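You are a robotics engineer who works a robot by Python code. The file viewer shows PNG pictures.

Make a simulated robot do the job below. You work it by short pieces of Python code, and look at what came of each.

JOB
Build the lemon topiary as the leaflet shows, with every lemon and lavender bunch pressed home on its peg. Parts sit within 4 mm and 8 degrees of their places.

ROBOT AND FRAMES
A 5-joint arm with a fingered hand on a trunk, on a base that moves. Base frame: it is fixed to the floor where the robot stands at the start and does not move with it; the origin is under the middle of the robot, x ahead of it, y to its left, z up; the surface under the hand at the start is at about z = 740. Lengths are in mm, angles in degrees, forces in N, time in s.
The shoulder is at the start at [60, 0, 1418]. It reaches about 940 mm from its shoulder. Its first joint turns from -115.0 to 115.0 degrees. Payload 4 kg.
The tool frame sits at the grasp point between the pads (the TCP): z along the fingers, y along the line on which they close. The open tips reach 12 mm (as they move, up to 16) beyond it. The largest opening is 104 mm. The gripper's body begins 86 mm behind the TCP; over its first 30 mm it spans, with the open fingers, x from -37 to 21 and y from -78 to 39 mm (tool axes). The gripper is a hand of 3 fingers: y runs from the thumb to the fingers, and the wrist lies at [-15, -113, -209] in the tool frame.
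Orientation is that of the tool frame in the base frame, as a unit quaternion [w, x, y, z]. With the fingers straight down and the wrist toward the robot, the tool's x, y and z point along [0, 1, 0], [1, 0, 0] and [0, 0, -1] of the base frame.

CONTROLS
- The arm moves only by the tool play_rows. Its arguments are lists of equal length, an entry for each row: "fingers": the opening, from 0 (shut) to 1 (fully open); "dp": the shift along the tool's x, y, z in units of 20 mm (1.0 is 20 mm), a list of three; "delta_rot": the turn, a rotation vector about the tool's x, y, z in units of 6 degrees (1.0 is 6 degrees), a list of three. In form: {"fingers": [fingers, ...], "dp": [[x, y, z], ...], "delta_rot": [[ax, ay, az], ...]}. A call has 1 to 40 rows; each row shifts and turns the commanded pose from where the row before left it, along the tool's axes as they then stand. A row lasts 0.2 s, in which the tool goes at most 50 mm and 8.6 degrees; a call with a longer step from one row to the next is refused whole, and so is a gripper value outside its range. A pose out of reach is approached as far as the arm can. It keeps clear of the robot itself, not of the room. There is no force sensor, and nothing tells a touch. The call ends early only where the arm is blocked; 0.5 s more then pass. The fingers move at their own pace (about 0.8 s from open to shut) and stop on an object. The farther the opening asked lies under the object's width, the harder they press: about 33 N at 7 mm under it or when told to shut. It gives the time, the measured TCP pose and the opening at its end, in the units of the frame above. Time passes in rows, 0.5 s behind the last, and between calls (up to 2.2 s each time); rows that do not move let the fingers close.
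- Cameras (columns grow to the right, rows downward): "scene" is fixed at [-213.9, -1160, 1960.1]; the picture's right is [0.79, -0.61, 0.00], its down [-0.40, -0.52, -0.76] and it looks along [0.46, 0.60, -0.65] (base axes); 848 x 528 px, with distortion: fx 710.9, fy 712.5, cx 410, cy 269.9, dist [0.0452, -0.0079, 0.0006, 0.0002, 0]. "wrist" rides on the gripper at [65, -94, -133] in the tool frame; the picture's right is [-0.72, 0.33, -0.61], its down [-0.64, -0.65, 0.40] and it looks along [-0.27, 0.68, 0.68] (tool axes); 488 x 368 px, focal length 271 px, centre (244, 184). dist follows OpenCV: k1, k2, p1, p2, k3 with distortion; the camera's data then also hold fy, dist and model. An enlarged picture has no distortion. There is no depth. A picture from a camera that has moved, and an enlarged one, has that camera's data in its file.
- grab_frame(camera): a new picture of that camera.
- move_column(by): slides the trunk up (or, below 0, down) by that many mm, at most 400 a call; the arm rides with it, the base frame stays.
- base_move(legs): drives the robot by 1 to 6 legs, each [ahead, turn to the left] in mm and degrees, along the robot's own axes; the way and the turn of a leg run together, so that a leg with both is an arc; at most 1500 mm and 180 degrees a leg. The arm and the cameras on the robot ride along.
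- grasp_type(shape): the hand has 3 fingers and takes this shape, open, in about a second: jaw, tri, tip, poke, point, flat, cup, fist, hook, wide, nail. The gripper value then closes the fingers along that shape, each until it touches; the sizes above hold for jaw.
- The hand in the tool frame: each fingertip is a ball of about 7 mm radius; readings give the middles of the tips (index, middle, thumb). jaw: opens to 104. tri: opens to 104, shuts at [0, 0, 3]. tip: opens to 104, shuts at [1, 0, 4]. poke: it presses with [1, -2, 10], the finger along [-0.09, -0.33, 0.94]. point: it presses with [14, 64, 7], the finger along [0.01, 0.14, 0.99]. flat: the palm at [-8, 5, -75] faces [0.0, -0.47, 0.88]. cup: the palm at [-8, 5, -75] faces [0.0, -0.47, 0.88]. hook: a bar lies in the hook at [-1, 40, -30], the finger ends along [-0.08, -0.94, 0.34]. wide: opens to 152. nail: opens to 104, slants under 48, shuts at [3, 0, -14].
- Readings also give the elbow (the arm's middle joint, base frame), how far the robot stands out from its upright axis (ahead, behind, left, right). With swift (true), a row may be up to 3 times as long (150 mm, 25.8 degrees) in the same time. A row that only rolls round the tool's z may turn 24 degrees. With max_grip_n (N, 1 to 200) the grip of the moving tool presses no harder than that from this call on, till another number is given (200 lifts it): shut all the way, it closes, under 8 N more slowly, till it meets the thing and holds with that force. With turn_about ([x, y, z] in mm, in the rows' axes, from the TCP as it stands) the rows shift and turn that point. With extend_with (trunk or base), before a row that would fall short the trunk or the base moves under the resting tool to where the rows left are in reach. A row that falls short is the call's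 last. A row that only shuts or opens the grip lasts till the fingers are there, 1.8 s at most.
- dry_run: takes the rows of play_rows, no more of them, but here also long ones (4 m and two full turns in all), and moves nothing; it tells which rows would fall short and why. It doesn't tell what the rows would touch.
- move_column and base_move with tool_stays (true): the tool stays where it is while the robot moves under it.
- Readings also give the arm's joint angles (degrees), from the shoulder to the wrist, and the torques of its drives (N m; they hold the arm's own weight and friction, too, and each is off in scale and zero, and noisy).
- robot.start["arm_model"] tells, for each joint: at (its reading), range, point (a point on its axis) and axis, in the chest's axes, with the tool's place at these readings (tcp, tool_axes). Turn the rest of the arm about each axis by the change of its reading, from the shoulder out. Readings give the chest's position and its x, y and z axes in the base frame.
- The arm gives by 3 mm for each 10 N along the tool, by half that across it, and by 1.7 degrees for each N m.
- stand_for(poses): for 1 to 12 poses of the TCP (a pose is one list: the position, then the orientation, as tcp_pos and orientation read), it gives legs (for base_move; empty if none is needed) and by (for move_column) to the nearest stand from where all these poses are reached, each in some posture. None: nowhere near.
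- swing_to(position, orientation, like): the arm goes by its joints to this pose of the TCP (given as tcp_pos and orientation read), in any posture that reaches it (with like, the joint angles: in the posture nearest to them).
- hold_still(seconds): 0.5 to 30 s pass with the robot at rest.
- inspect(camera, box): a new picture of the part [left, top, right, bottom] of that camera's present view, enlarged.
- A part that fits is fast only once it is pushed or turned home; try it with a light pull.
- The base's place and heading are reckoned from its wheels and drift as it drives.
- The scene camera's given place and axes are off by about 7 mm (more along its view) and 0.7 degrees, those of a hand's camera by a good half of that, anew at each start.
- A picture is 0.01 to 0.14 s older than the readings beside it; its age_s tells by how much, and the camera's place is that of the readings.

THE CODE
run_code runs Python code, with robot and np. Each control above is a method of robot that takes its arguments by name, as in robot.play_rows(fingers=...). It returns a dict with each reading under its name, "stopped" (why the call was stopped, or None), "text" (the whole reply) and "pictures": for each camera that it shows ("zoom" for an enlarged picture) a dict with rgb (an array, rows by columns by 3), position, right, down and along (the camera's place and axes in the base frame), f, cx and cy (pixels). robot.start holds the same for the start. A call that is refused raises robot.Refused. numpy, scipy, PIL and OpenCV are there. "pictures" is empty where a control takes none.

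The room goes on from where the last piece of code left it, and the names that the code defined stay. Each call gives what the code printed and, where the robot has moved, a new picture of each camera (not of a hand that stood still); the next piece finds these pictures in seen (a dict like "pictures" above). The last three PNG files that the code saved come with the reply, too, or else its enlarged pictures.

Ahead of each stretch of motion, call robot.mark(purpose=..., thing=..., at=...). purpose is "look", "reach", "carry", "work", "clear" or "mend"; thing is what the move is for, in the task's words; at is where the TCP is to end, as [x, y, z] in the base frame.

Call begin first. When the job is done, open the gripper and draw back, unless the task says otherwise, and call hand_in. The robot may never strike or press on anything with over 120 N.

Request:
begin()

```text
The code runs in /workdir/runs/start0.
t: 0.0
tcp_pos: [345.2, 29.2, 956.0]
orientation: [0.154, 0.685, 0.686, 0.191]
grip_width: 103.4
shape: jaw
fingertips: [[5.4, 58.9, 3.0], [-10.4, 58.0, 3.7], [-0.1, -59.2, 2.2]]
joint angles: [-2.2, 96.5, 0.0, 133.4, 0.0, -115.2, 3.1]
joint torques: [-0.78, -13.05, 0.94, 2.45, 0.07, -1.0, 0.11]
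elbow: [392.5, 15.7, 1342.9]
trunk travel left (down, up): [-931.0, 59.0]
robot x, y, heading: [-2.0, -0.9, 0.1]
stands out: [465.0, 286.0, 326.0, 326.0]
chest position: [-0.0, -0.9, 1419.2]
chest axes: [[1.0, 0.0, 0.0], [0.0, 1.0, -0.0001], [0.0, 0.0001, 1.0]]
at 0 s; pictures: scene, wrist
```

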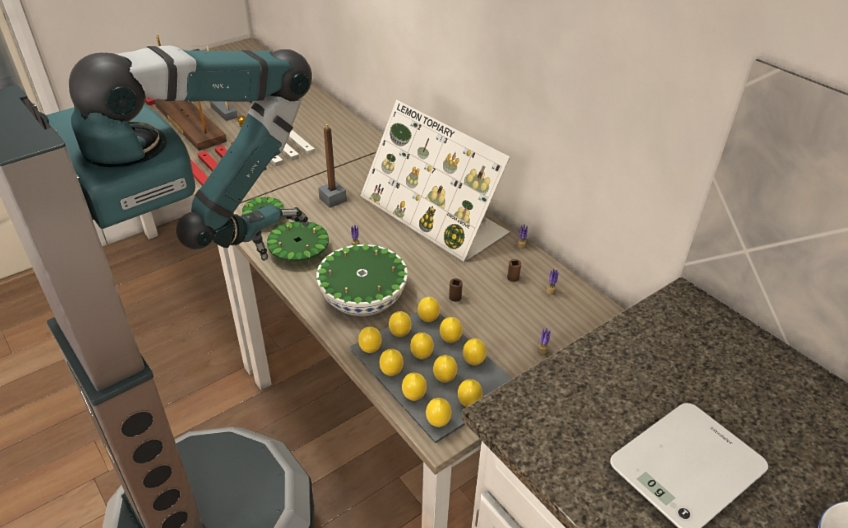

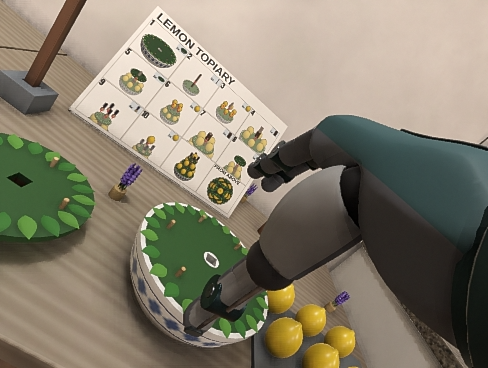

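```python
import numpy as np, cv2
from PIL import Image
print(robot.start.keys())
print(robot.start['arm_model'])
for k,v in robot.start['pictures'].items():
    print(k,{a:b for a,b in v.items() if a!='rgb'})
r=robot.inspect(camera='scene',box=[355,90,515,265])
print(r['text'])
print({a:b for a,b in r['pictures']['zoom'].items() if a!='rgb'}, r['pictures']['zoom']['rgb'].shape)
```

```text
dict_keys(['stopped', 'text', 't', 'tcp_pos', 'orientation', 'grip_width', 'shape', 'fingertips', 'joint angles', 'joint torques', 'elbow', 'trunk travel left (down, up)', 'robot x, y, heading', 'stands out', 'chest position', 'chest axes', 'pictures', 'arm_model'])
{'at': [-2.16, 96.54, 0.0, 133.39, 0.0, -115.17, 3.12], 'range': [[-112.0, 112.0], [-18.0, 155.0], [0.0, 0.0], [2.0, 147.0], [0.0, 0.0], [-115.0, 115.0], [-172.0, 172.0]], 'point': [[60.0, -0.1, -99.9], [60.0, -0.1, 0.1], [161.0, 3.7, -11.5], [392.6, 12.5, -75.7], [329.9, 10.1, -177.4], [145.5, 3.1, -332.6], [209.0, 5.5, -361.9]], 'axis': [[0.0, 0.0001, -1.0], [-0.0378, 0.9993, 0.0001], [0.0, 0.0, 0.0], [-0.0378, 0.9993, 0.0001], [0.0, 0.0, 0.0], [-0.0378, 0.9993, 0.0001], [0.9074, 0.0343, -0.4188]], 'slides': [False, False, False, False, False, False, False], 'tcp': [344.0, 27.7, -462.4], 'tool_axes': [[-0.0149, 0.9987, 0.0495], [0.8815, -0.0103, 0.4721], [0.4719, 0.0507, -0.8802]]}
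scene {'position': array([ -213.9, -1160. ,  1960.1]), 'right': array([ 0.7897, -0.6135,  0.    ]), 'down': array([-0.4005, -0.5155, -0.7575]), 'along': array([ 0.4647,  0.5982, -0.6528]), 'f': 710.9, 'cx': 410.0, 'cy': 269.9, 'fy': 712.5, 'dist': array([ 0.0452, -0.0079,  0.0006,  0.0002,  0.    ]), 'model': 'radial', 'age_s': 0.031}
wrist {'position': array([ 196.8,   86.9, 1031.3]), 'right': array([ 0.009 , -0.7535,  0.6574]), 'down': array([-0.3763, -0.6116, -0.6959]), 'along': array([ 0.9264, -0.2411, -0.2891]), 'f': 270.7, 'cx': 244.0, 'cy': 184.0, 'age_s': 0.023}
3.03 times; it has an f, cx and cy of its own
{'position': array([ -213.9, -1160. ,  1960.1]), 'right': array([ 0.7897, -0.6135,  0.    ]), 'down': array([-0.4005, -0.5155, -0.7575]), 'along': array([ 0.4647,  0.5982, -0.6528]), 'f': 2151.2, 'cx': 348.4, 'cy': 541.5, 'age_s': 0.031} (527, 848, 3)
at 0 s; pictures: 002_zoom.png
```

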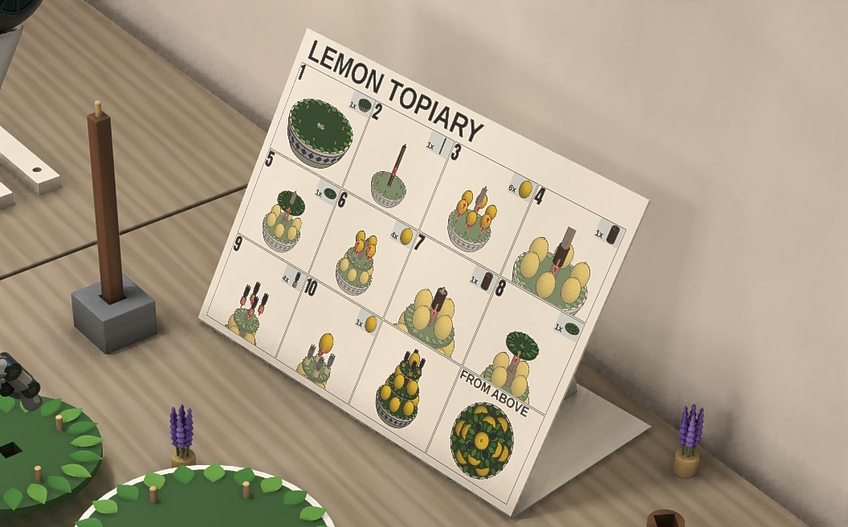

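```python
def zoom(cam,box,name=None):
    r=robot.inspect(camera=cam,box=box)
    p=r['pictures']['zoom']
    if name: Image.fromarray(p['rgb']).save(name)
    return p
# rectify leaflet from several zooms
tiles=[]
src=np.float32([[307,28],[649,200],[513,516],[198,318]])
p0=r['pictures']['zoom']
def ray(p,u,v):
    d=p['along']+p['right']*(u-p['cx'])/p['f']+p['down']*(v-p['cy'])/p.get('fy',p['f'])
    return d/np.linalg.norm(d)
def proj(p,X):
    X=np.asarray(X,float)
    d=X-p['position']
    x=d@p['right'];y=d@p['down'];z=d@p['along']
    x=x/z;y=y/z
    if 'dist' in p:
        k1,k2,p1,p2,k3=p['dist'];r2=x*x+y*y
        s=1+k1*r2+k2*r2**2+k3*r2**3
        x,y=x*s+2*p1*x*y+p2*(r2+2*x*x),y*s+p1*(r2+2*y*y)+2*p2*x*y
    return np.stack([p['cx']+p['f']*x,p['cy']+p.get('fy',p['f'])*y],-1)
W,H=2000,1500
out=np.zeros((H,W,3),np.float32);wt=np.zeros((H,W,1),np.float32)
for box in [[360,95,490,175],[400,110,530,190],[350,150,480,230],[390,180,520,260]]:
    p=zoom('scene',box)
    s=np.float32([proj(p,p0['position']+1000*ray(p0,*q)) for q in src])
    M=cv2.getPerspectiveTransform(s,np.float32([[0,0],[W,0],[W,H],[0,H]]))
    im=cv2.warpPerspective(p['rgb'],M,(W,H),flags=cv2.INTER_CUBIC).astype(np.float32)
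    m=cv2.warpPerspective(np.ones(p['rgb'].shape[:2],np.uint8),M,(W,H),flags=cv2.INTER_NEAREST)
    m=cv2.erode(m,np.ones((9,9)))[...,None]
    out+=im*m;wt+=m
    print(p['f'])
leaf=(out/np.maximum(wt,1)).astype(np.uint8)
Image.fromarray(leaf).save('leaf.png')
```

```text
4641.8
4644.8
4638.9
4641.8
at 0 s; pictures: leaf.png
```

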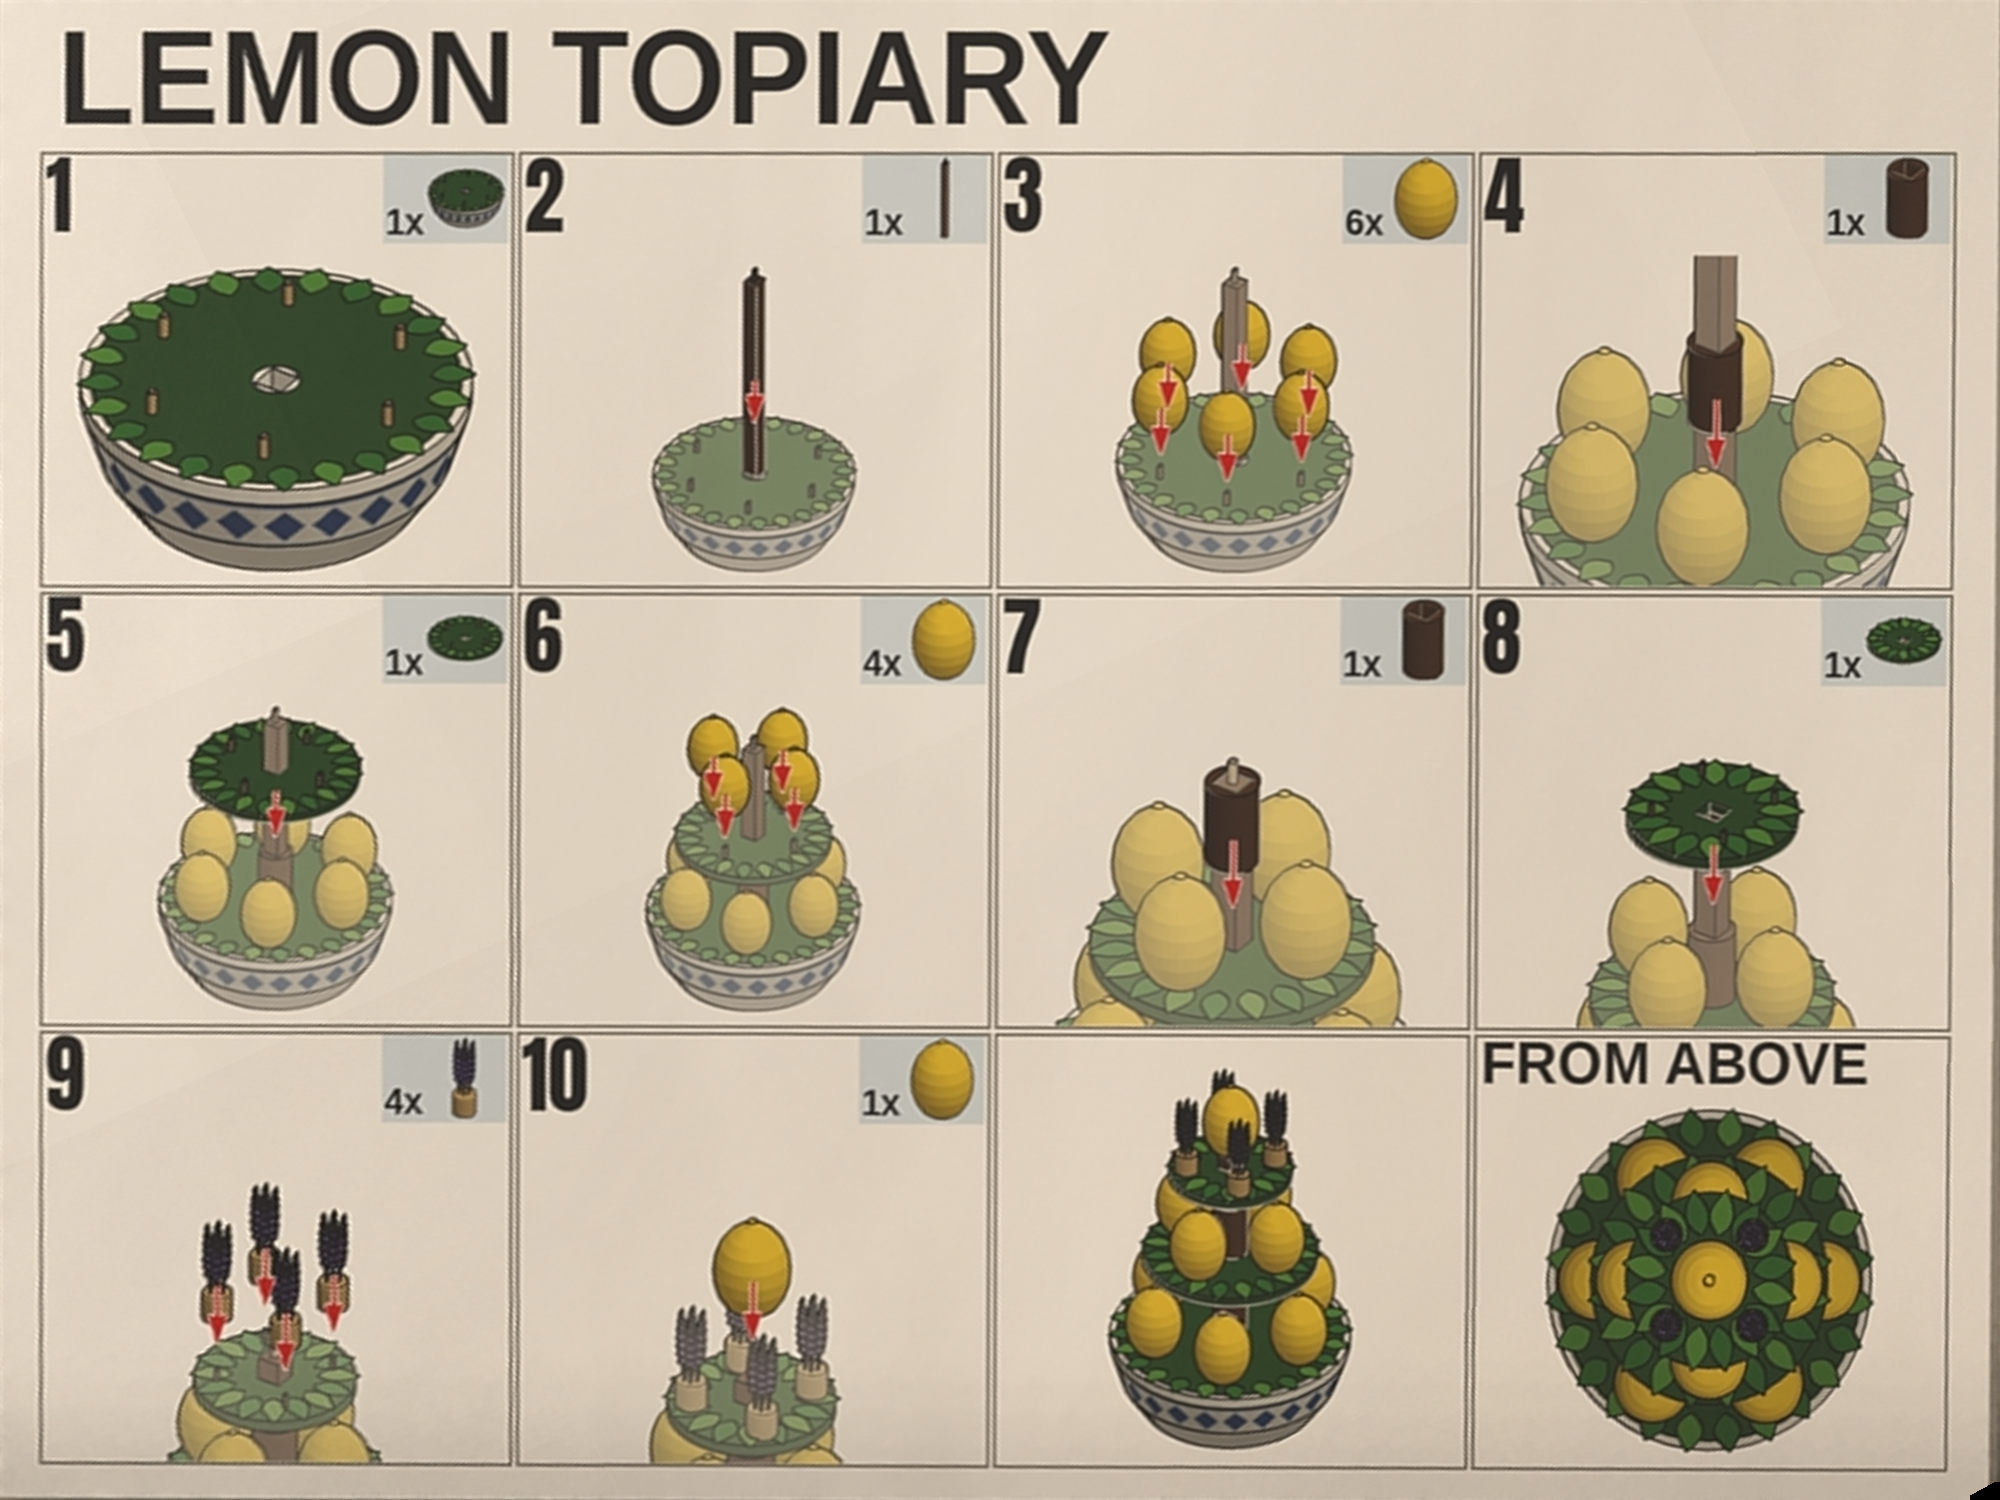

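```python
Z={}
Z['bowl']=zoom('scene',[300,230,430,320],'z1.png')
Z['plates']=zoom('scene',[225,180,345,275],'z2.png')
Z['lemons']=zoom('scene',[340,285,510,445],'z3.png')
```

```text
at 0 s; pictures: z1.png, z2.png, z3.png
```

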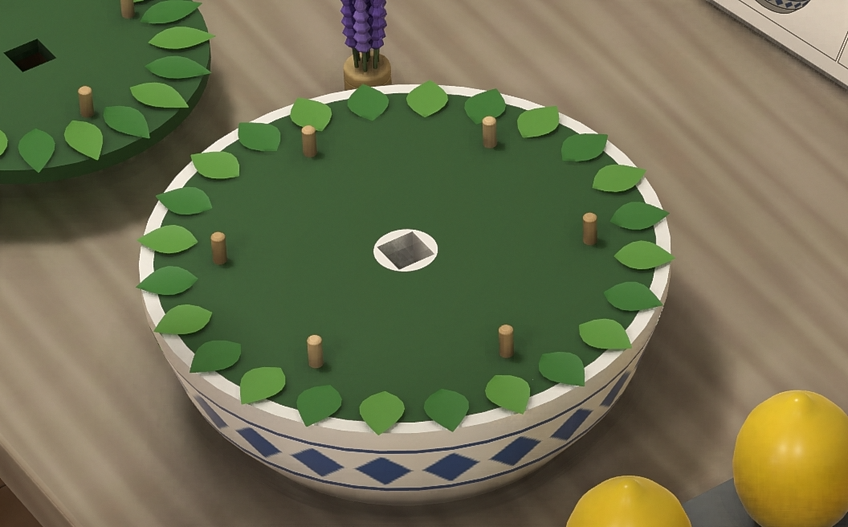

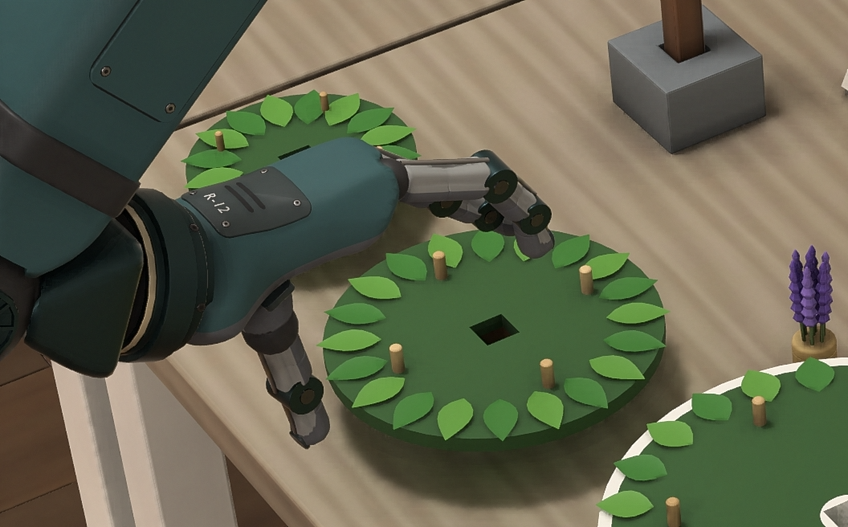

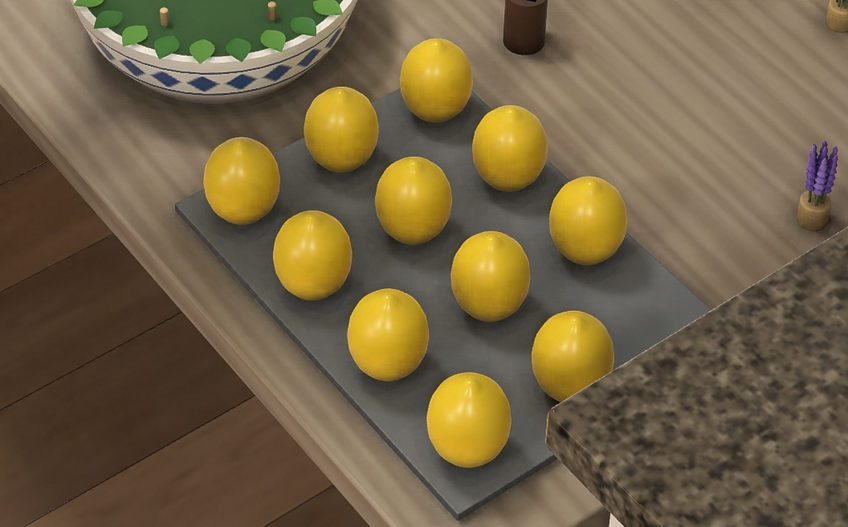

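```python
Z['sleeves']=zoom('scene',[435,215,575,305],'z1.png')
Z['lav']=zoom('scene',[470,290,610,378],'z2.png')
Z['pole']=zoom('scene',[270,120,400,210],'z3.png')
```

```text
at 0 s; pictures: z1.png, z2.png, z3.png
```

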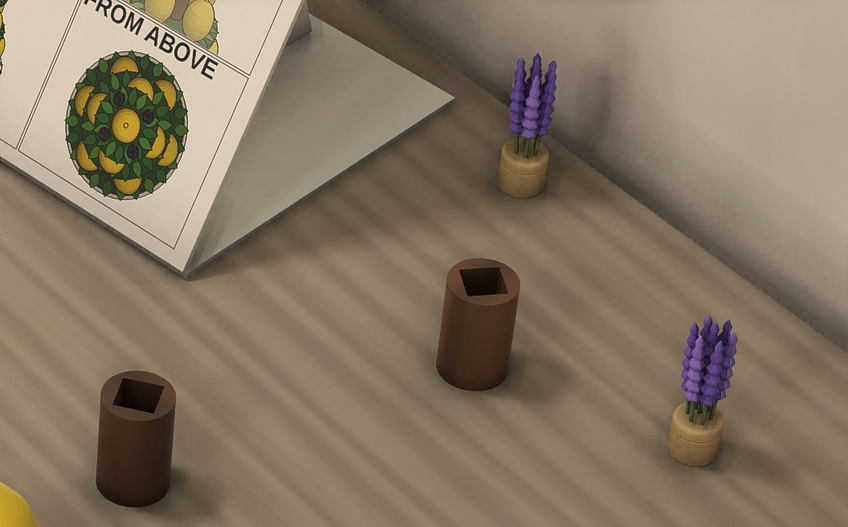

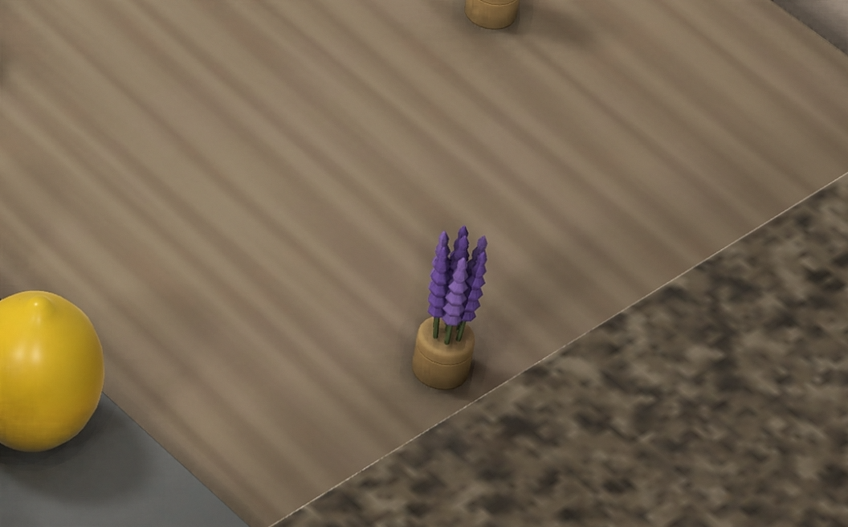

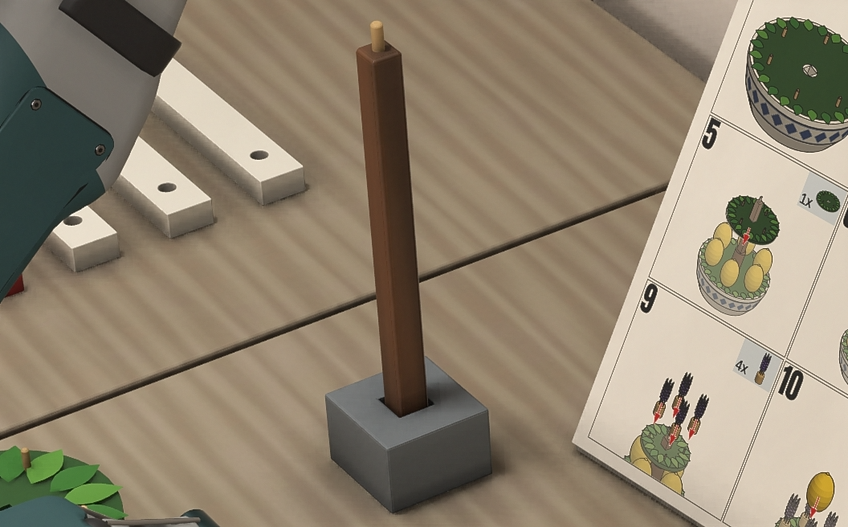

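```python
Z['w_bowl']=zoom('wrist',[120,190,290,350],'z1.png')
Z['w_plate']=zoom('wrist',[0,120,160,250],'z2.png')
Z['w_pole']=zoom('wrist',[0,0,160,125],'z3.png')
for k in ['w_bowl','w_plate','w_pole']: print({a:b for a,b in Z[k].items() if a!='rgb'})
```

```text
{'position': array([ 196.8,   86.9, 1031.3]), 'right': array([ 0.009 , -0.7535,  0.6574]), 'down': array([-0.3763, -0.6116, -0.6959]), 'along': array([ 0.9264, -0.2411, -0.2891]), 'f': 622.5, 'cx': 333.7, 'cy': -13.8, 'age_s': 0.023}
{'position': array([ 196.8,   86.9, 1031.3]), 'right': array([ 0.009 , -0.7535,  0.6574]), 'down': array([-0.3763, -0.6116, -0.6959]), 'along': array([ 0.9264, -0.2411, -0.2891]), 'f': 766.2, 'cx': 690.7, 'cy': 181.2, 'age_s': 0.023}
{'position': array([ 196.8,   86.9, 1031.3]), 'right': array([ 0.009 , -0.7535,  0.6574]), 'down': array([-0.3763, -0.6116, -0.6959]), 'along': array([ 0.9264, -0.2411, -0.2891]), 'f': 796.8, 'cx': 718.3, 'cy': 541.7, 'age_s': 0.023}
at 0 s; pictures: z1.png, z2.png, z3.png
```

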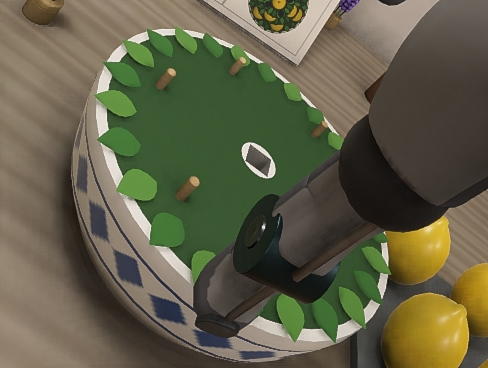

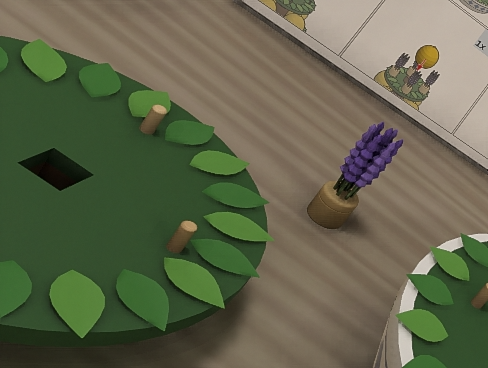

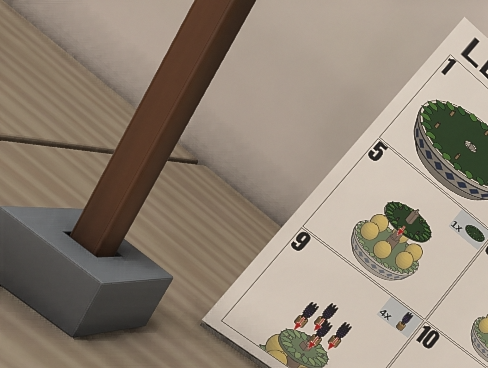

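```python
np.set_printoptions(precision=2,suppress=True,linewidth=160)
def ray(p,u,v):
    x=(u-p['cx'])/p['f'];y=(v-p['cy'])/p.get('fy',p['f'])
    if 'dist' in p:
        x,y=cv2.undistortPoints(np.float64([[[x,y]]]),np.eye(3),np.array(p['dist']))[0,0]
    d=p['along']+p['right']*x+p['down']*y
    return d/np.linalg.norm(d)
def onz(p,u,v,z):
    d=ray(p,u,v);return p['position']+d*(z-p['position'][2])/d[2]
def tri(obs):
    A=np.zeros((3,3));b=np.zeros(3)
    for p,u,v in obs:
        d=ray(p,u,v);M=np.eye(3)-np.outer(d,d);A+=M;b+=M@p['position']
    X=np.linalg.solve(A,b)
    return X,[np.linalg.norm(np.cross(X-p['position'],ray(p,u,v))) for p,u,v in obs]
print('bowl c',tri([(Z['bowl'],405.5,250),(Z['w_bowl'],258,160)]))
print('peg',tri([(Z['bowl'],218,236),(Z['w_bowl'],194,181)]))
print('peg',tri([(Z['bowl'],308,130),(Z['w_bowl'],171,72)]))
print('peg',tri([(Z['bowl'],489,120),(Z['w_bowl'],241,60)]))
print('plate c',tri([(Z['plates'],494,330),(Z['w_plate'],56,169)]))
print('plate peg',tri([(Z['plates'],586,269),(Z['w_plate'],159,110)]))
print('plate peg',tri([(Z['plates'],546,363),(Z['w_plate'],189,227)]))
print('holder',tri([(Z['pole'],388,448),(Z['w_pole'],102,283)]))
print('holder',tri([(Z['pole'],393,511),(Z['w_pole'],76,336)]))
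print('holder',tri([(Z['pole'],489,407),(Z['w_pole'],173,277)]))
print('leaf',tri([(Z['pole'],573,442),(Z['w_pole'],202,321)]))
S0=robot.start['pictures']['scene']
for n,uv in dict(sl1=(455,296),sl2=(513,276),lv1=(522,244),lv2=(551,290),lv3=(543,350),lv4=(355,247),tabc=(435,470),tabe=(240,255),wall=(630,303),wall2=(380,130),tray1=(350,349),tray2=(436,441),tray3=(512,375)).items(): print(n,onz(S0,*uv,740))
for uv in [(241,181),(341,129),(436,80),(312,255),(413,200),(510,148),(388,335),(490,276),(588,220),(469,420),(573,356)]: print(onz(Z['lemons'],*uv,778))
for z in [880,900,920]: print('counter',onz(S0,465,408,z),onz(S0,682,278,z))
print('smallplate',onz(Z['plates'],300,155,780))
```

```text
bowl c (array([509.17, -37.89, 811.16]), [np.float64(4.933824773561703), np.float64(4.933824773562038)])
peg (array([443.84,   3.72, 824.96]), [np.float64(4.842444121377133), np.float64(4.8424441213771905)])
peg (array([511.44,  38.46, 825.52]), [np.float64(4.4873625025939345), np.float64(4.487362502594025)])
peg (array([577.56,  -2.39, 823.95]), [np.float64(4.184465948401211), np.float64(4.184465948401517)])
plate c (array([465.03, 199.99, 787.61]), [np.float64(4.246973873229511), np.float64(4.246973873229701)])
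plate peg (array([516.89, 199.27, 799.49]), [np.float64(3.4527288861409224), np.float64(3.452728886141119)])
plate peg (array([464.96, 150.24, 798.9 ]), [np.float64(4.2318825644007045), np.float64(4.231882564400666)])
holder (array([635.49, 313.28, 788.36]), [np.float64(2.4341700334736696), np.float64(2.4341700334741976)])
holder (array([634.07, 311.17, 753.23]), [np.float64(3.0880174243959555), np.float64(3.0880174243960226)])
holder (array([694.87, 313.41, 787.32]), [np.float64(2.272304876217508), np.float64(2.2723048762175635)])
leaf (array([738.22, 305.65, 752.77]), [np.float64(2.8223564812823043), np.float64(2.82235648128216)])
sl1 [ 682.54 -190.96  740.  ]
sl2 [ 851.31 -225.4   740.  ]
lv1 [ 963.71 -144.58  740.  ]
lv2 [ 889.72 -323.35  740.  ]
lv3 [ 724.13 -455.64  740.  ]
lv4 [594.68 125.65 740.  ]
tabc [ 322.76 -549.68  740.  ]
tabe [331.39 286.81 740.  ]
wall [1009.2  -476.34  740.  ]
wall2 [1019.92  594.45  740.  ]
tray1 [ 371.8  -178.42  740.  ]
tray2 [ 367.67 -498.25  740.  ]
tray3 [ 614.34 -466.36  740.  ]
[ 404.94 -213.12  778.  ]
[ 490.1  -215.24  778.  ]
[ 574.55 -217.67  778.  ]
[ 402.99 -297.82  778.  ]
[ 487.63 -300.03  778.  ]
[ 572.34 -302.87  778.  ]
[ 400.63 -383.25  778.  ]
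[ 485.11 -385.1   778.  ]
[ 569.95 -387.44  778.  ]
[ 398.41 -468.11  778.  ]
[ 483.62 -469.67  778.  ]
counter [ 391.79 -550.33  880.  ] [1028.04 -573.26  880.  ]
counter [ 380.57 -561.61  900.  ] [1005.04 -584.13  900.  ]
counter [ 369.35 -572.9   920.  ] [ 982.05 -594.99  920.  ]
smallplate [461.95 387.48 780.  ]
at 0 s; pictures: none, as the robot has not moved
```

```python
def sqyaw(p,pts,z):
    P=np.array([onz(p,*q,z) for q in pts]);c=P.mean(0)
    e=np.roll(P,-1,0)-P
    a=np.arctan2(e[:,1],e[:,0])
    return c,np.degrees(np.angle(np.exp(4j*a).mean())/4),np.linalg.norm(e,axis=1)
print('bowl',sqyaw(Z['bowl'],[(378,247),(414,231),(434,252),(398,269)],808))
for q in [(218,236),(308,130),(489,120),(590,217),(506,329),(314,340)]: print(onz(Z['bowl'],*q,822))
print('plate',sqyaw(Z['plates'],[(470,324),(501,314),(519,332),(486,346)],785))
for q in [(439,255),(586,269),(546,363),(396,348)]: print(onz(Z['plates'],*q,799))
for q in [(323,338),(666,325),(494,229),(494,441)]: print('rim',onz(Z['plates'],*q,785))
print('sl1',sqyaw(Z['sleeves'],[(122,378),(164,385),(155,413),(112,405)],798))
print('sl2',sqyaw(Z['sleeves'],[(459,269),(499,267),(508,294),(466,296)],798))
print('pole',sqyaw(Z['pole'],[(357,49),(385,39),(401,52),(373,62)],985))
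print('holder',sqyaw(Z['pole'],[(325,394),(427,357),(489,407),(388,448)],785))
def zoomat(cam,X,mag=6,name=None):
    base=robot.grab_frame(camera=cam)['pictures'][cam]
    u,v=proj(base,X);h,w=base['rgb'].shape[:2]
    bw,bh=w/mag,h/mag
    l=float(np.clip(u-bw/2,0,w-bw));t=float(np.clip(v-bh/2,0,h-bh))
    return zoom(cam,[l,t,l+bw,t+bh],name)
def show(ims,name,scale=1):
    ims=[i['rgb'] if isinstance(i,dict) else i for i in ims]
    h=max(i.shape[0] for i in ims)
    im=np.hstack([np.pad(i,((0,h-i.shape[0]),(0,4),(0,0))) for i in ims])
    if scale!=1: im=cv2.resize(im,None,fx=scale,fy=scale,interpolation=cv2.INTER_CUBIC)
    Image.fromarray(im).save(name)
Z['w_tips']=zoom('wrist',[150,120,350,350],'z1.png')
Z['s_hand']=zoom('scene',[170,170,320,270],'z2.png')
print(proj(Z['s_hand'],[345.2,29.2,956.0]))
```

```text
bowl (array([506.18, -39.85, 808.  ]), np.float64(-3.1409459592219204), array([17.93, 16.31, 18.17, 16.79]))
[440.44   1.86 822.  ]
[509.14  36.88 822.  ]
[574.61  -5.37 822.  ]
[570.41 -83.66 822.  ]
[ 501.36 -118.84  822.  ]
[435.92 -76.43 822.  ]
plate (array([462.95, 198.23, 785.  ]), np.float64(-4.873419650620578), array([15.97, 17.31, 18.04, 19.51]))
[463.83 248.21 799.  ]
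[514.1  195.05 799.  ]
[460.78 144.94 799.  ]
[410.99 197.87 799.  ]
rim [394.85 242.33 785.  ]
rim [529.66 150.28 785.  ]
rim [504.28 266.94 785.  ]
rim [419.55 126.09 785.  ]
sl1 (array([ 673.59, -201.87,  798.  ]), np.float64(36.8454929207832), array([17.97, 18.16, 18.37, 17.7 ]))
sl2 (array([ 839.24, -237.21,  798.  ]), np.float64(-33.426405147757684), array([17.54, 18.16, 18.27, 18.08]))
pole (array([663.19, 335.88, 985.  ]), np.float64(-1.6436163944627078), array([15.33, 14.73, 15.25, 14.67]))
holder (array([665.74, 341.86, 785.  ]), np.float64(-1.3097532152569145), array([58.38, 56.07, 58.83, 58.64]))
[627.47 349.83]
at 0 s; pictures: z1.png, z2.png
```

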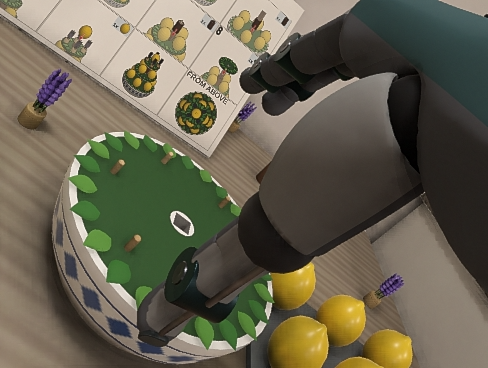

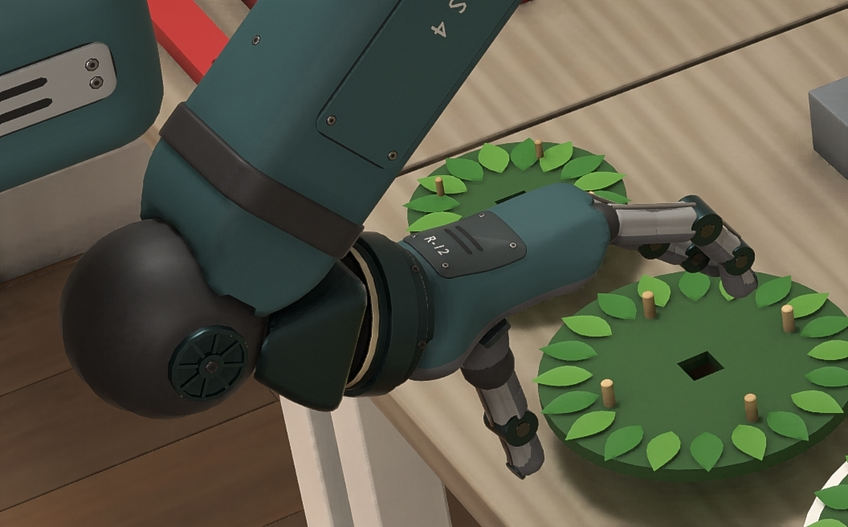

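```python
import time, os, pickle
print(os.cpu_count())
def meta(p): return {k:v for k,v in p.items() if k!='rgb'}
def big(cam,mag,region=None):
    base=robot.grab_frame(camera=cam)['pictures'][cam]
    h,w=base['rgb'].shape[:2]
    l,t,r_,b=region or (0,0,w,h)
    bw,bh=w/mag,h/mag
    nx=max(1,int(np.ceil((r_-l-2)/(bw-2))));ny=max(1,int(np.ceil((b-t-2)/(bh-2))))
    F=base['f']*mag;cx=(base['cx']-l)*mag;cy=(base['cy']-t)*mag
    W,H=int((r_-l)*mag),int((b-t)*mag)
    out=np.zeros((H,W,3),np.float32);wt=np.zeros((H,W,1),np.float32)
    for x0 in np.linspace(l,max(l,r_-bw),nx):
        for y0 in np.linspace(t,max(t,b-bh),ny):
            x0=min(x0,w-bw);y0=min(y0,h-bh)
            p=robot.inspect(camera=cam,box=[float(x0),float(y0),float(x0+bw),float(y0+bh)])['pictures']['zoom']
            s=F/p['f']
            M=np.float32([[s,0,cx-s*p['cx']],[0,s,cy-s*p['cy']]])
            im=cv2.warpAffine(p['rgb'],M,(W,H),flags=cv2.INTER_CUBIC,borderMode=cv2.BORDER_REPLICATE).astype(np.float32)
            m=cv2.warpAffine(np.ones(p['rgb'].shape[:2],np.float32),M,(W,H),flags=cv2.INTER_NEAREST)[...,None]
            out+=im*m;wt+=m
    return dict(rgb=(out/np.maximum(wt,1)).astype(np.uint8),position=p['position'],right=p['right'],down=p['down'],along=p['along'],f=F,cx=cx,cy=cy,cam=cam)
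t0=time.time()
W0=big('wrist',3)
print(time.time()-t0)
SB=big('scene',6,(200,90,620,450))
print(time.time()-t0,SB['rgb'].shape)
Image.fromarray(W0['rgb']).save('w0.png');Image.fromarray(SB['rgb']).save('sb.png')
print(robot.grab_frame(camera='wrist').keys())
```

```text
2
18.152140617370605
55.04766249656677 (2160, 2520, 3)
dict_keys(['stopped', 'text', 'taken', 'pictures'])
at 0 s; pictures: w0.png
```

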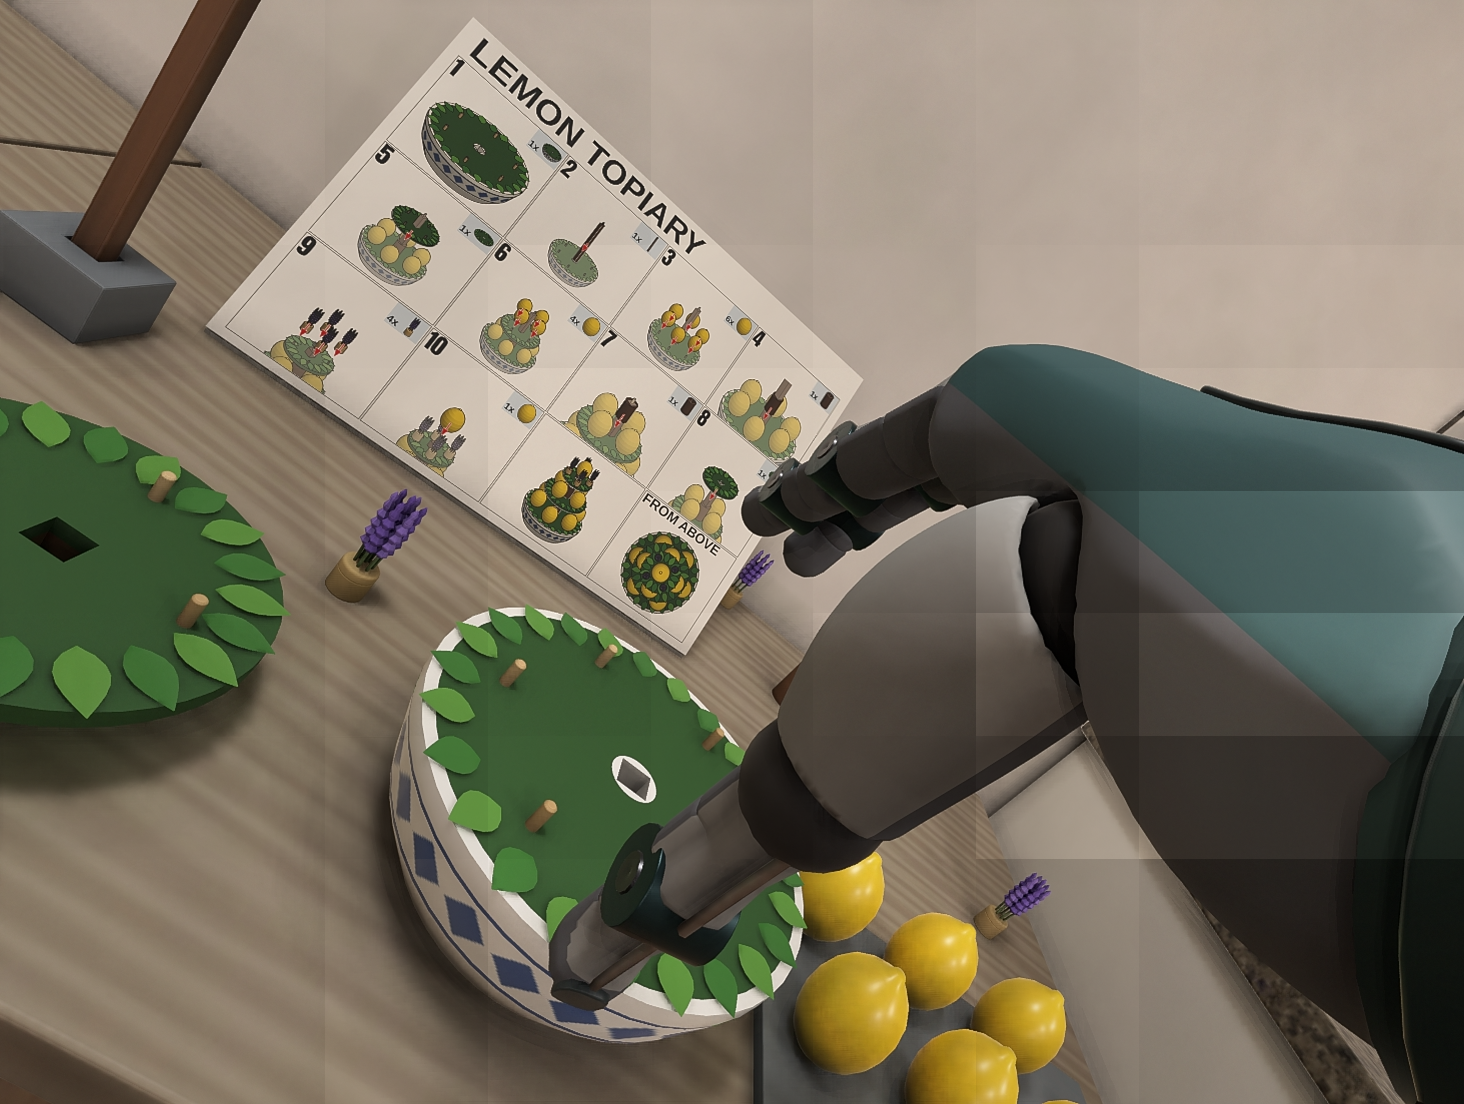

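```python
from scipy.spatial.transform import Rotation as Rot
from scipy.optimize import least_squares
st=robot.start
print({k:v for k,v in st.items() if k not in('pictures','arm_model','text')})
def qR(q): return Rot.from_quat([q[1],q[2],q[3],q[0]]).as_matrix()
def Rq(R): q=Rot.from_matrix(R).as_quat();return [float(q[3]),float(q[0]),float(q[1]),float(q[2])]
def camR(p):
    U,_,V=np.linalg.svd(np.stack([p['right'],p['down'],p['along']],1));return U@V
R0=qR(st['orientation']);P0=np.array(st['tcp_pos'])
w=st['pictures']['wrist']
print('cam in tool',R0.T@(w['position']-P0));print(np.round(R0.T@camR(w),4).tolist())
am=st['arm_model'];TA=np.array(am['tool_axes']).T
print('roll axis',(TA.T@np.array(am['axis'][6])).tolist(),'wrist',TA.T@(np.array(am['point'][5])-np.array(am['tcp'])),TA.T@(np.array(am['point'][6])-np.array(am['tcp'])))
print(np.degrees(Rot.from_matrix(R0@TA.T).as_rotvec()))
zoom('scene',[90,330,520,528],'z1.png')
```

```text
{'stopped': None, 't': 0.0, 'tcp_pos': [345.2, 29.2, 956.0], 'orientation': [0.154, 0.685, 0.686, 0.191], 'grip_width': 103.4, 'shape': 'jaw', 'fingertips': [[5.4, 58.9, 3.0], [-10.4, 58.0, 3.7], [-0.1, -59.2, 2.2]], 'joint angles': [-2.2, 96.5, 0.0, 133.4, 0.0, -115.2, 3.1], 'joint torques': [-0.78, -13.05, 0.94, 2.45, 0.07, -1.0, 0.11], 'elbow': [392.5, 15.7, 1342.9], 'trunk travel left (down, up)': [-931.0, 59.0], 'robot x, y, heading': [-2.0, -0.9, 0.1], 'stands out': [465.0, 286.0, 326.0, 326.0], 'chest position': [-0.0, -0.9, 1419.2], 'chest axes': [[1.0, 0.0, 0.0], [0.0, 1.0, -0.0001], [0.0, 0.0001, 1.0]]}
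cam in tool [  63.51  -95.78 -133.47]
[[-0.7195, -0.6405, -0.2684], [0.3275, -0.6537, 0.6822], [-0.6125, 0.4029, 0.6801]]
roll axis [4.549999999999549e-06, 0.6018043299999999, 0.79856883] wrist [ -15.19 -113.45 -209.17] [ -15.18  -71.33 -153.29]
[ 0.05 -0.06 -0.05]
at 0 s; pictures: z1.png
```

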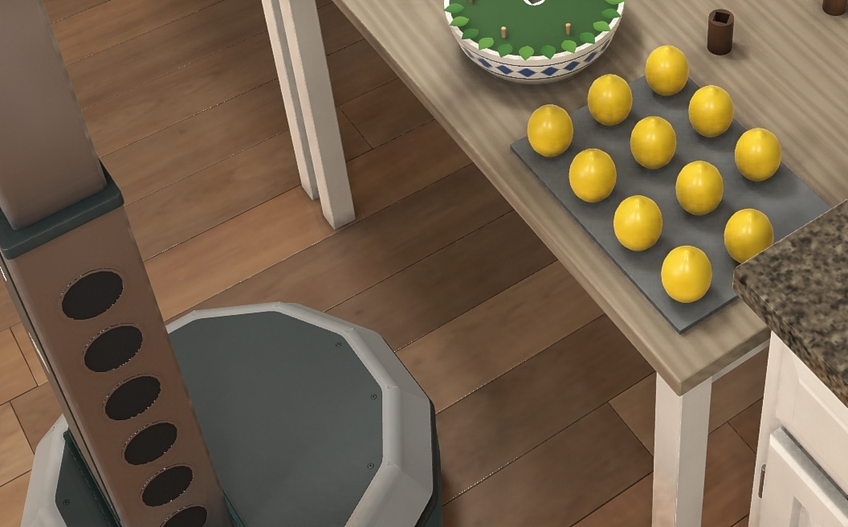

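```python
r_t=np.array([0,0.6018,0.7986]);r_t/=np.linalg.norm(r_t);x_t=np.array([1.,0,0]);u_t=np.cross(r_t,x_t)
HT=np.stack([r_t,x_t,u_t]);w_t=np.array([-15.19,-113.45,-209.17])
def Rz(a): return Rot.from_euler('z',a,degrees=True).as_matrix()
def Rtool(psi,th,ph): return Rot.from_euler('ZYX',[psi,th,ph],degrees=True).as_matrix()@HT
def angs(R): return Rot.from_matrix(R@HT.T).as_euler('ZYX',degrees=True)
def psi_for(P,th,ph,J):
    lat=(Rtool(0,th,ph)@w_t)[1]
    d=np.asarray(P)[:2]-np.asarray(J)[:2]
    return np.degrees(np.arctan2(d[1],d[0])+np.arcsin(lat/np.linalg.norm(d)))
def beta(b,inc=0):
    # tool z leans by b about y (+x up for b>0); y dips by inc -> (theta,phi)
    up=np.array([np.sin(np.radians(b))*np.cos(np.radians(inc)),-np.sin(np.radians(inc)),-np.cos(np.radians(b))*np.cos(np.radians(inc))])
    h=HT@up
    return np.degrees(np.arcsin(-h[0])),np.degrees(np.arctan2(h[1],h[2]))
def yyaw(R): return np.degrees(np.arctan2(R[1,1],R[0,1]))
def joints(P,th,ph,J,zs,head):
    psi=psi_for(P,th,ph,J);W=np.asarray(P)+Rtool(psi,th,ph)@w_t
    rr=(W[:2]-J[:2])@np.array([np.cos(np.radians(psi)),np.sin(np.radians(psi))]);dz=W[2]-zs
    D=np.hypot(rr,dz);a,b=341.4,356.6
    if D>a+b: return np.array([head-psi,np.nan,np.nan,np.nan,ph,D])
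    ch=np.degrees(np.arctan2(rr,dz));A=np.degrees(np.arccos((a*a+D*D-b*b)/(2*a*D)));E=180-np.degrees(np.arccos((a*a+b*b-D*D)/(2*a*b)))
    j2=ch-A-6.3;j4=E+12.45
    return np.array([head-psi,j2,j4,90+th-j2-j4,ph,D])
print(angs(R0),joints(P0,24.76,3.12,np.array([60,-1]),1419.2,0))
for b in [0,20,25,30,35,40,45]:
    th,ph=beta(b);R=Rtool(0,th,ph);print(b,round(th,1),round(ph,1),'y yaw',round(yyaw(R),1),'wrist',R@w_t,'cam',R@[65,-94,-133])
for h in [-54,-57,-60]:
  e=np.array([np.cos(np.radians(h)),np.sin(np.radians(h))]);th,ph=beta(30)
  for d in [-100,-50,0,50,200,230,260,290]:
    J=(60+d)*e
    print(h,d,J,{n:round(float(psi_for(P,th,ph,J)),1) for n,P in dict(pole=(664,338),bowl=(506,-40),sl1=(674,-202),sl2=(839,-237),P1=(463,197),P2=(460,387)).items()})
S=robot.start['pictures']['scene']
print('legs',onz(S,262,390,0),onz(S,271,384,0),onz(S,436,476,712),onz(S,450,470,712),onz(S,423,463,712))
```

```text
[ 2.14 24.7   3.18] [  -2.63   96.43  133.34 -115.01    3.12  344.57]
0 53.0 0.0 y yaw 0.0 wrist [-113.45  -15.19  209.17] cam [-94.  65. 133.]
20 48.6 31.2 y yaw -24.4 wrist [-138.77  -31.25  191.36] cam [-79.15  53.05 147.21]
25 46.4 37.8 y yaw -29.3 wrist [-148.93  -33.62  183.15] cam [-80.67  48.34 148.01]
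30 43.8 43.8 y yaw -33.6 wrist [-159.63  -35.38  173.55] cam [-83.97  43.46 147.68]
35 40.9 49.3 y yaw -37.3 wrist [-170.48  -36.66  162.63] cam [-88.75  38.6  146.23]
40 37.7 54.4 y yaw -40.5 wrist [-181.12  -37.52  150.47] cam [-94.68  33.84 143.67]
45 34.4 59.0 y yaw -43.2 wrist [-191.29  -38.06  137.16] cam [-101.45   29.26  140.01]
-54 -100 [-23.51  32.36] {'pole': 21.3, 'bowl': -11.6, 'sl1': -21.3, 'sl2': -19.6, 'P1': 14.7, 'P2': 32.9}
-54 -50 [ 5.88 -8.09] {'pole': 25.0, 'bowl': -7.7, 'sl1': -19.1, 'sl2': -17.7, 'P1': 20.1, 'P2': 37.7}
-54 0 [ 35.27 -48.54] {'pole': 28.8, 'bowl': -3.3, 'sl1': -16.6, 'sl2': -15.7, 'P1': 25.7, 'P2': 42.4}
-54 50 [ 64.66 -88.99] {'pole': 32.7, 'bowl': 1.8, 'sl1': -13.8, 'sl2': -13.4, 'P1': 31.5, 'P2': 47.0}
-54 200 [ 152.82 -210.34] {'pole': 44.3, 'bowl': 20.6, 'sl1': -3.0, 'sl2': -5.2, 'P1': 48.7, 'P2': 59.8}
-54 230 [ 170.46 -234.61] {'pole': 46.6, 'bowl': 24.9, 'sl1': -0.3, 'sl2': -3.2, 'P1': 52.0, 'P2': 62.1}
-54 260 [ 188.09 -258.89] {'pole': 48.8, 'bowl': 29.3, 'sl1': 2.5, 'sl2': -1.2, 'P1': 55.1, 'P2': 64.3}
-54 290 [ 205.72 -283.16] {'pole': 51.0, 'bowl': 33.7, 'sl1': 5.6, 'sl2': 1.0, 'P1': 58.1, 'P2': 66.4}
-57 -100 [-21.79  33.55] {'pole': 21.2, 'bowl': -11.7, 'sl1': -21.5, 'sl2': -19.7, 'P1': 14.7, 'P2': 32.9}
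-57 -50 [ 5.45 -8.39] {'pole': 25.0, 'bowl': -7.7, 'sl1': -19.1, 'sl2': -17.7, 'P1': 20.1, 'P2': 37.7}
-57 0 [ 32.68 -50.32] {'pole': 28.9, 'bowl': -3.0, 'sl1': -16.4, 'sl2': -15.5, 'P1': 25.8, 'P2': 42.3}
-57 50 [ 59.91 -92.25] {'pole': 32.7, 'bowl': 2.2, 'sl1': -13.4, 'sl2': -13.1, 'P1': 31.6, 'P2': 46.9}
-57 200 [ 141.61 -218.05] {'pole': 44.1, 'bowl': 21.0, 'sl1': -2.1, 'sl2': -4.5, 'P1': 48.4, 'P2': 59.3}
-57 230 [ 157.95 -243.21] {'pole': 46.3, 'bowl': 25.2, 'sl1': 0.6, 'sl2': -2.5, 'P1': 51.5, 'P2': 61.5}
-57 260 [ 174.28 -268.37] {'pole': 48.5, 'bowl': 29.5, 'sl1': 3.5, 'sl2': -0.3, 'P1': 54.5, 'P2': 63.6}
-57 290 [ 190.62 -293.53] {'pole': 50.6, 'bowl': 33.8, 'sl1': 6.6, 'sl2': 1.9, 'P1': 57.3, 'P2': 65.6}
-60 -100 [-20.    34.64] {'pole': 21.2, 'bowl': -11.9, 'sl1': -21.6, 'sl2': -19.8, 'P1': 14.6, 'P2': 32.9}
-60 -50 [ 5.   -8.66] {'pole': 25.0, 'bowl': -7.6, 'sl1': -19.0, 'sl2': -17.7, 'P1': 20.1, 'P2': 37.6}
-60 0 [ 30.   -51.96] {'pole': 28.9, 'bowl': -2.8, 'sl1': -16.2, 'sl2': -15.3, 'P1': 25.8, 'P2': 42.3}
-60 50 [ 55.   -95.26] {'pole': 32.7, 'bowl': 2.5, 'sl1': -13.0, 'sl2': -12.8, 'P1': 31.6, 'P2': 46.8}
-60 200 [ 130.   -225.17] {'pole': 43.9, 'bowl': 21.4, 'sl1': -1.3, 'sl2': -3.8, 'P1': 48.0, 'P2': 58.8}
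-60 230 [ 145.   -251.15] {'pole': 46.0, 'bowl': 25.5, 'sl1': 1.5, 'sl2': -1.8, 'P1': 50.9, 'P2': 60.9}
-60 260 [ 160.   -277.13] {'pole': 48.1, 'bowl': 29.6, 'sl1': 4.4, 'sl2': 0.4, 'P1': 53.8, 'P2': 62.9}
-60 290 [ 175.   -303.11] {'pole': 50.2, 'bowl': 33.7, 'sl1': 7.5, 'sl2': 2.6, 'P1': 56.5, 'P2': 64.8}
legs [372.99 445.52   0.  ] [411.34 449.99   0.  ] [ 327.9  -547.56  712.  ] [ 359.06 -554.25  712.  ] [ 326.12 -508.03  712.  ]
at 0 s; pictures: none, as the robot has not moved
```

```python
zb=zoom('scene',[100,400,340,528],'z1.png')
zl=zoom('scene',[400,420,540,528],'z2.png')
print(meta(zb))
```

```text
{'position': array([ -213.9, -1160. ,  1960.1]), 'right': array([ 0.79, -0.61,  0.  ]), 'down': array([-0.4 , -0.52, -0.76]), 'along': array([ 0.46,  0.6 , -0.65]), 'f': 2538.1, 'cx': 1096.3, 'cy': -422.7, 'age_s': 0.031}
at 0 s; pictures: z1.png, z2.png
```

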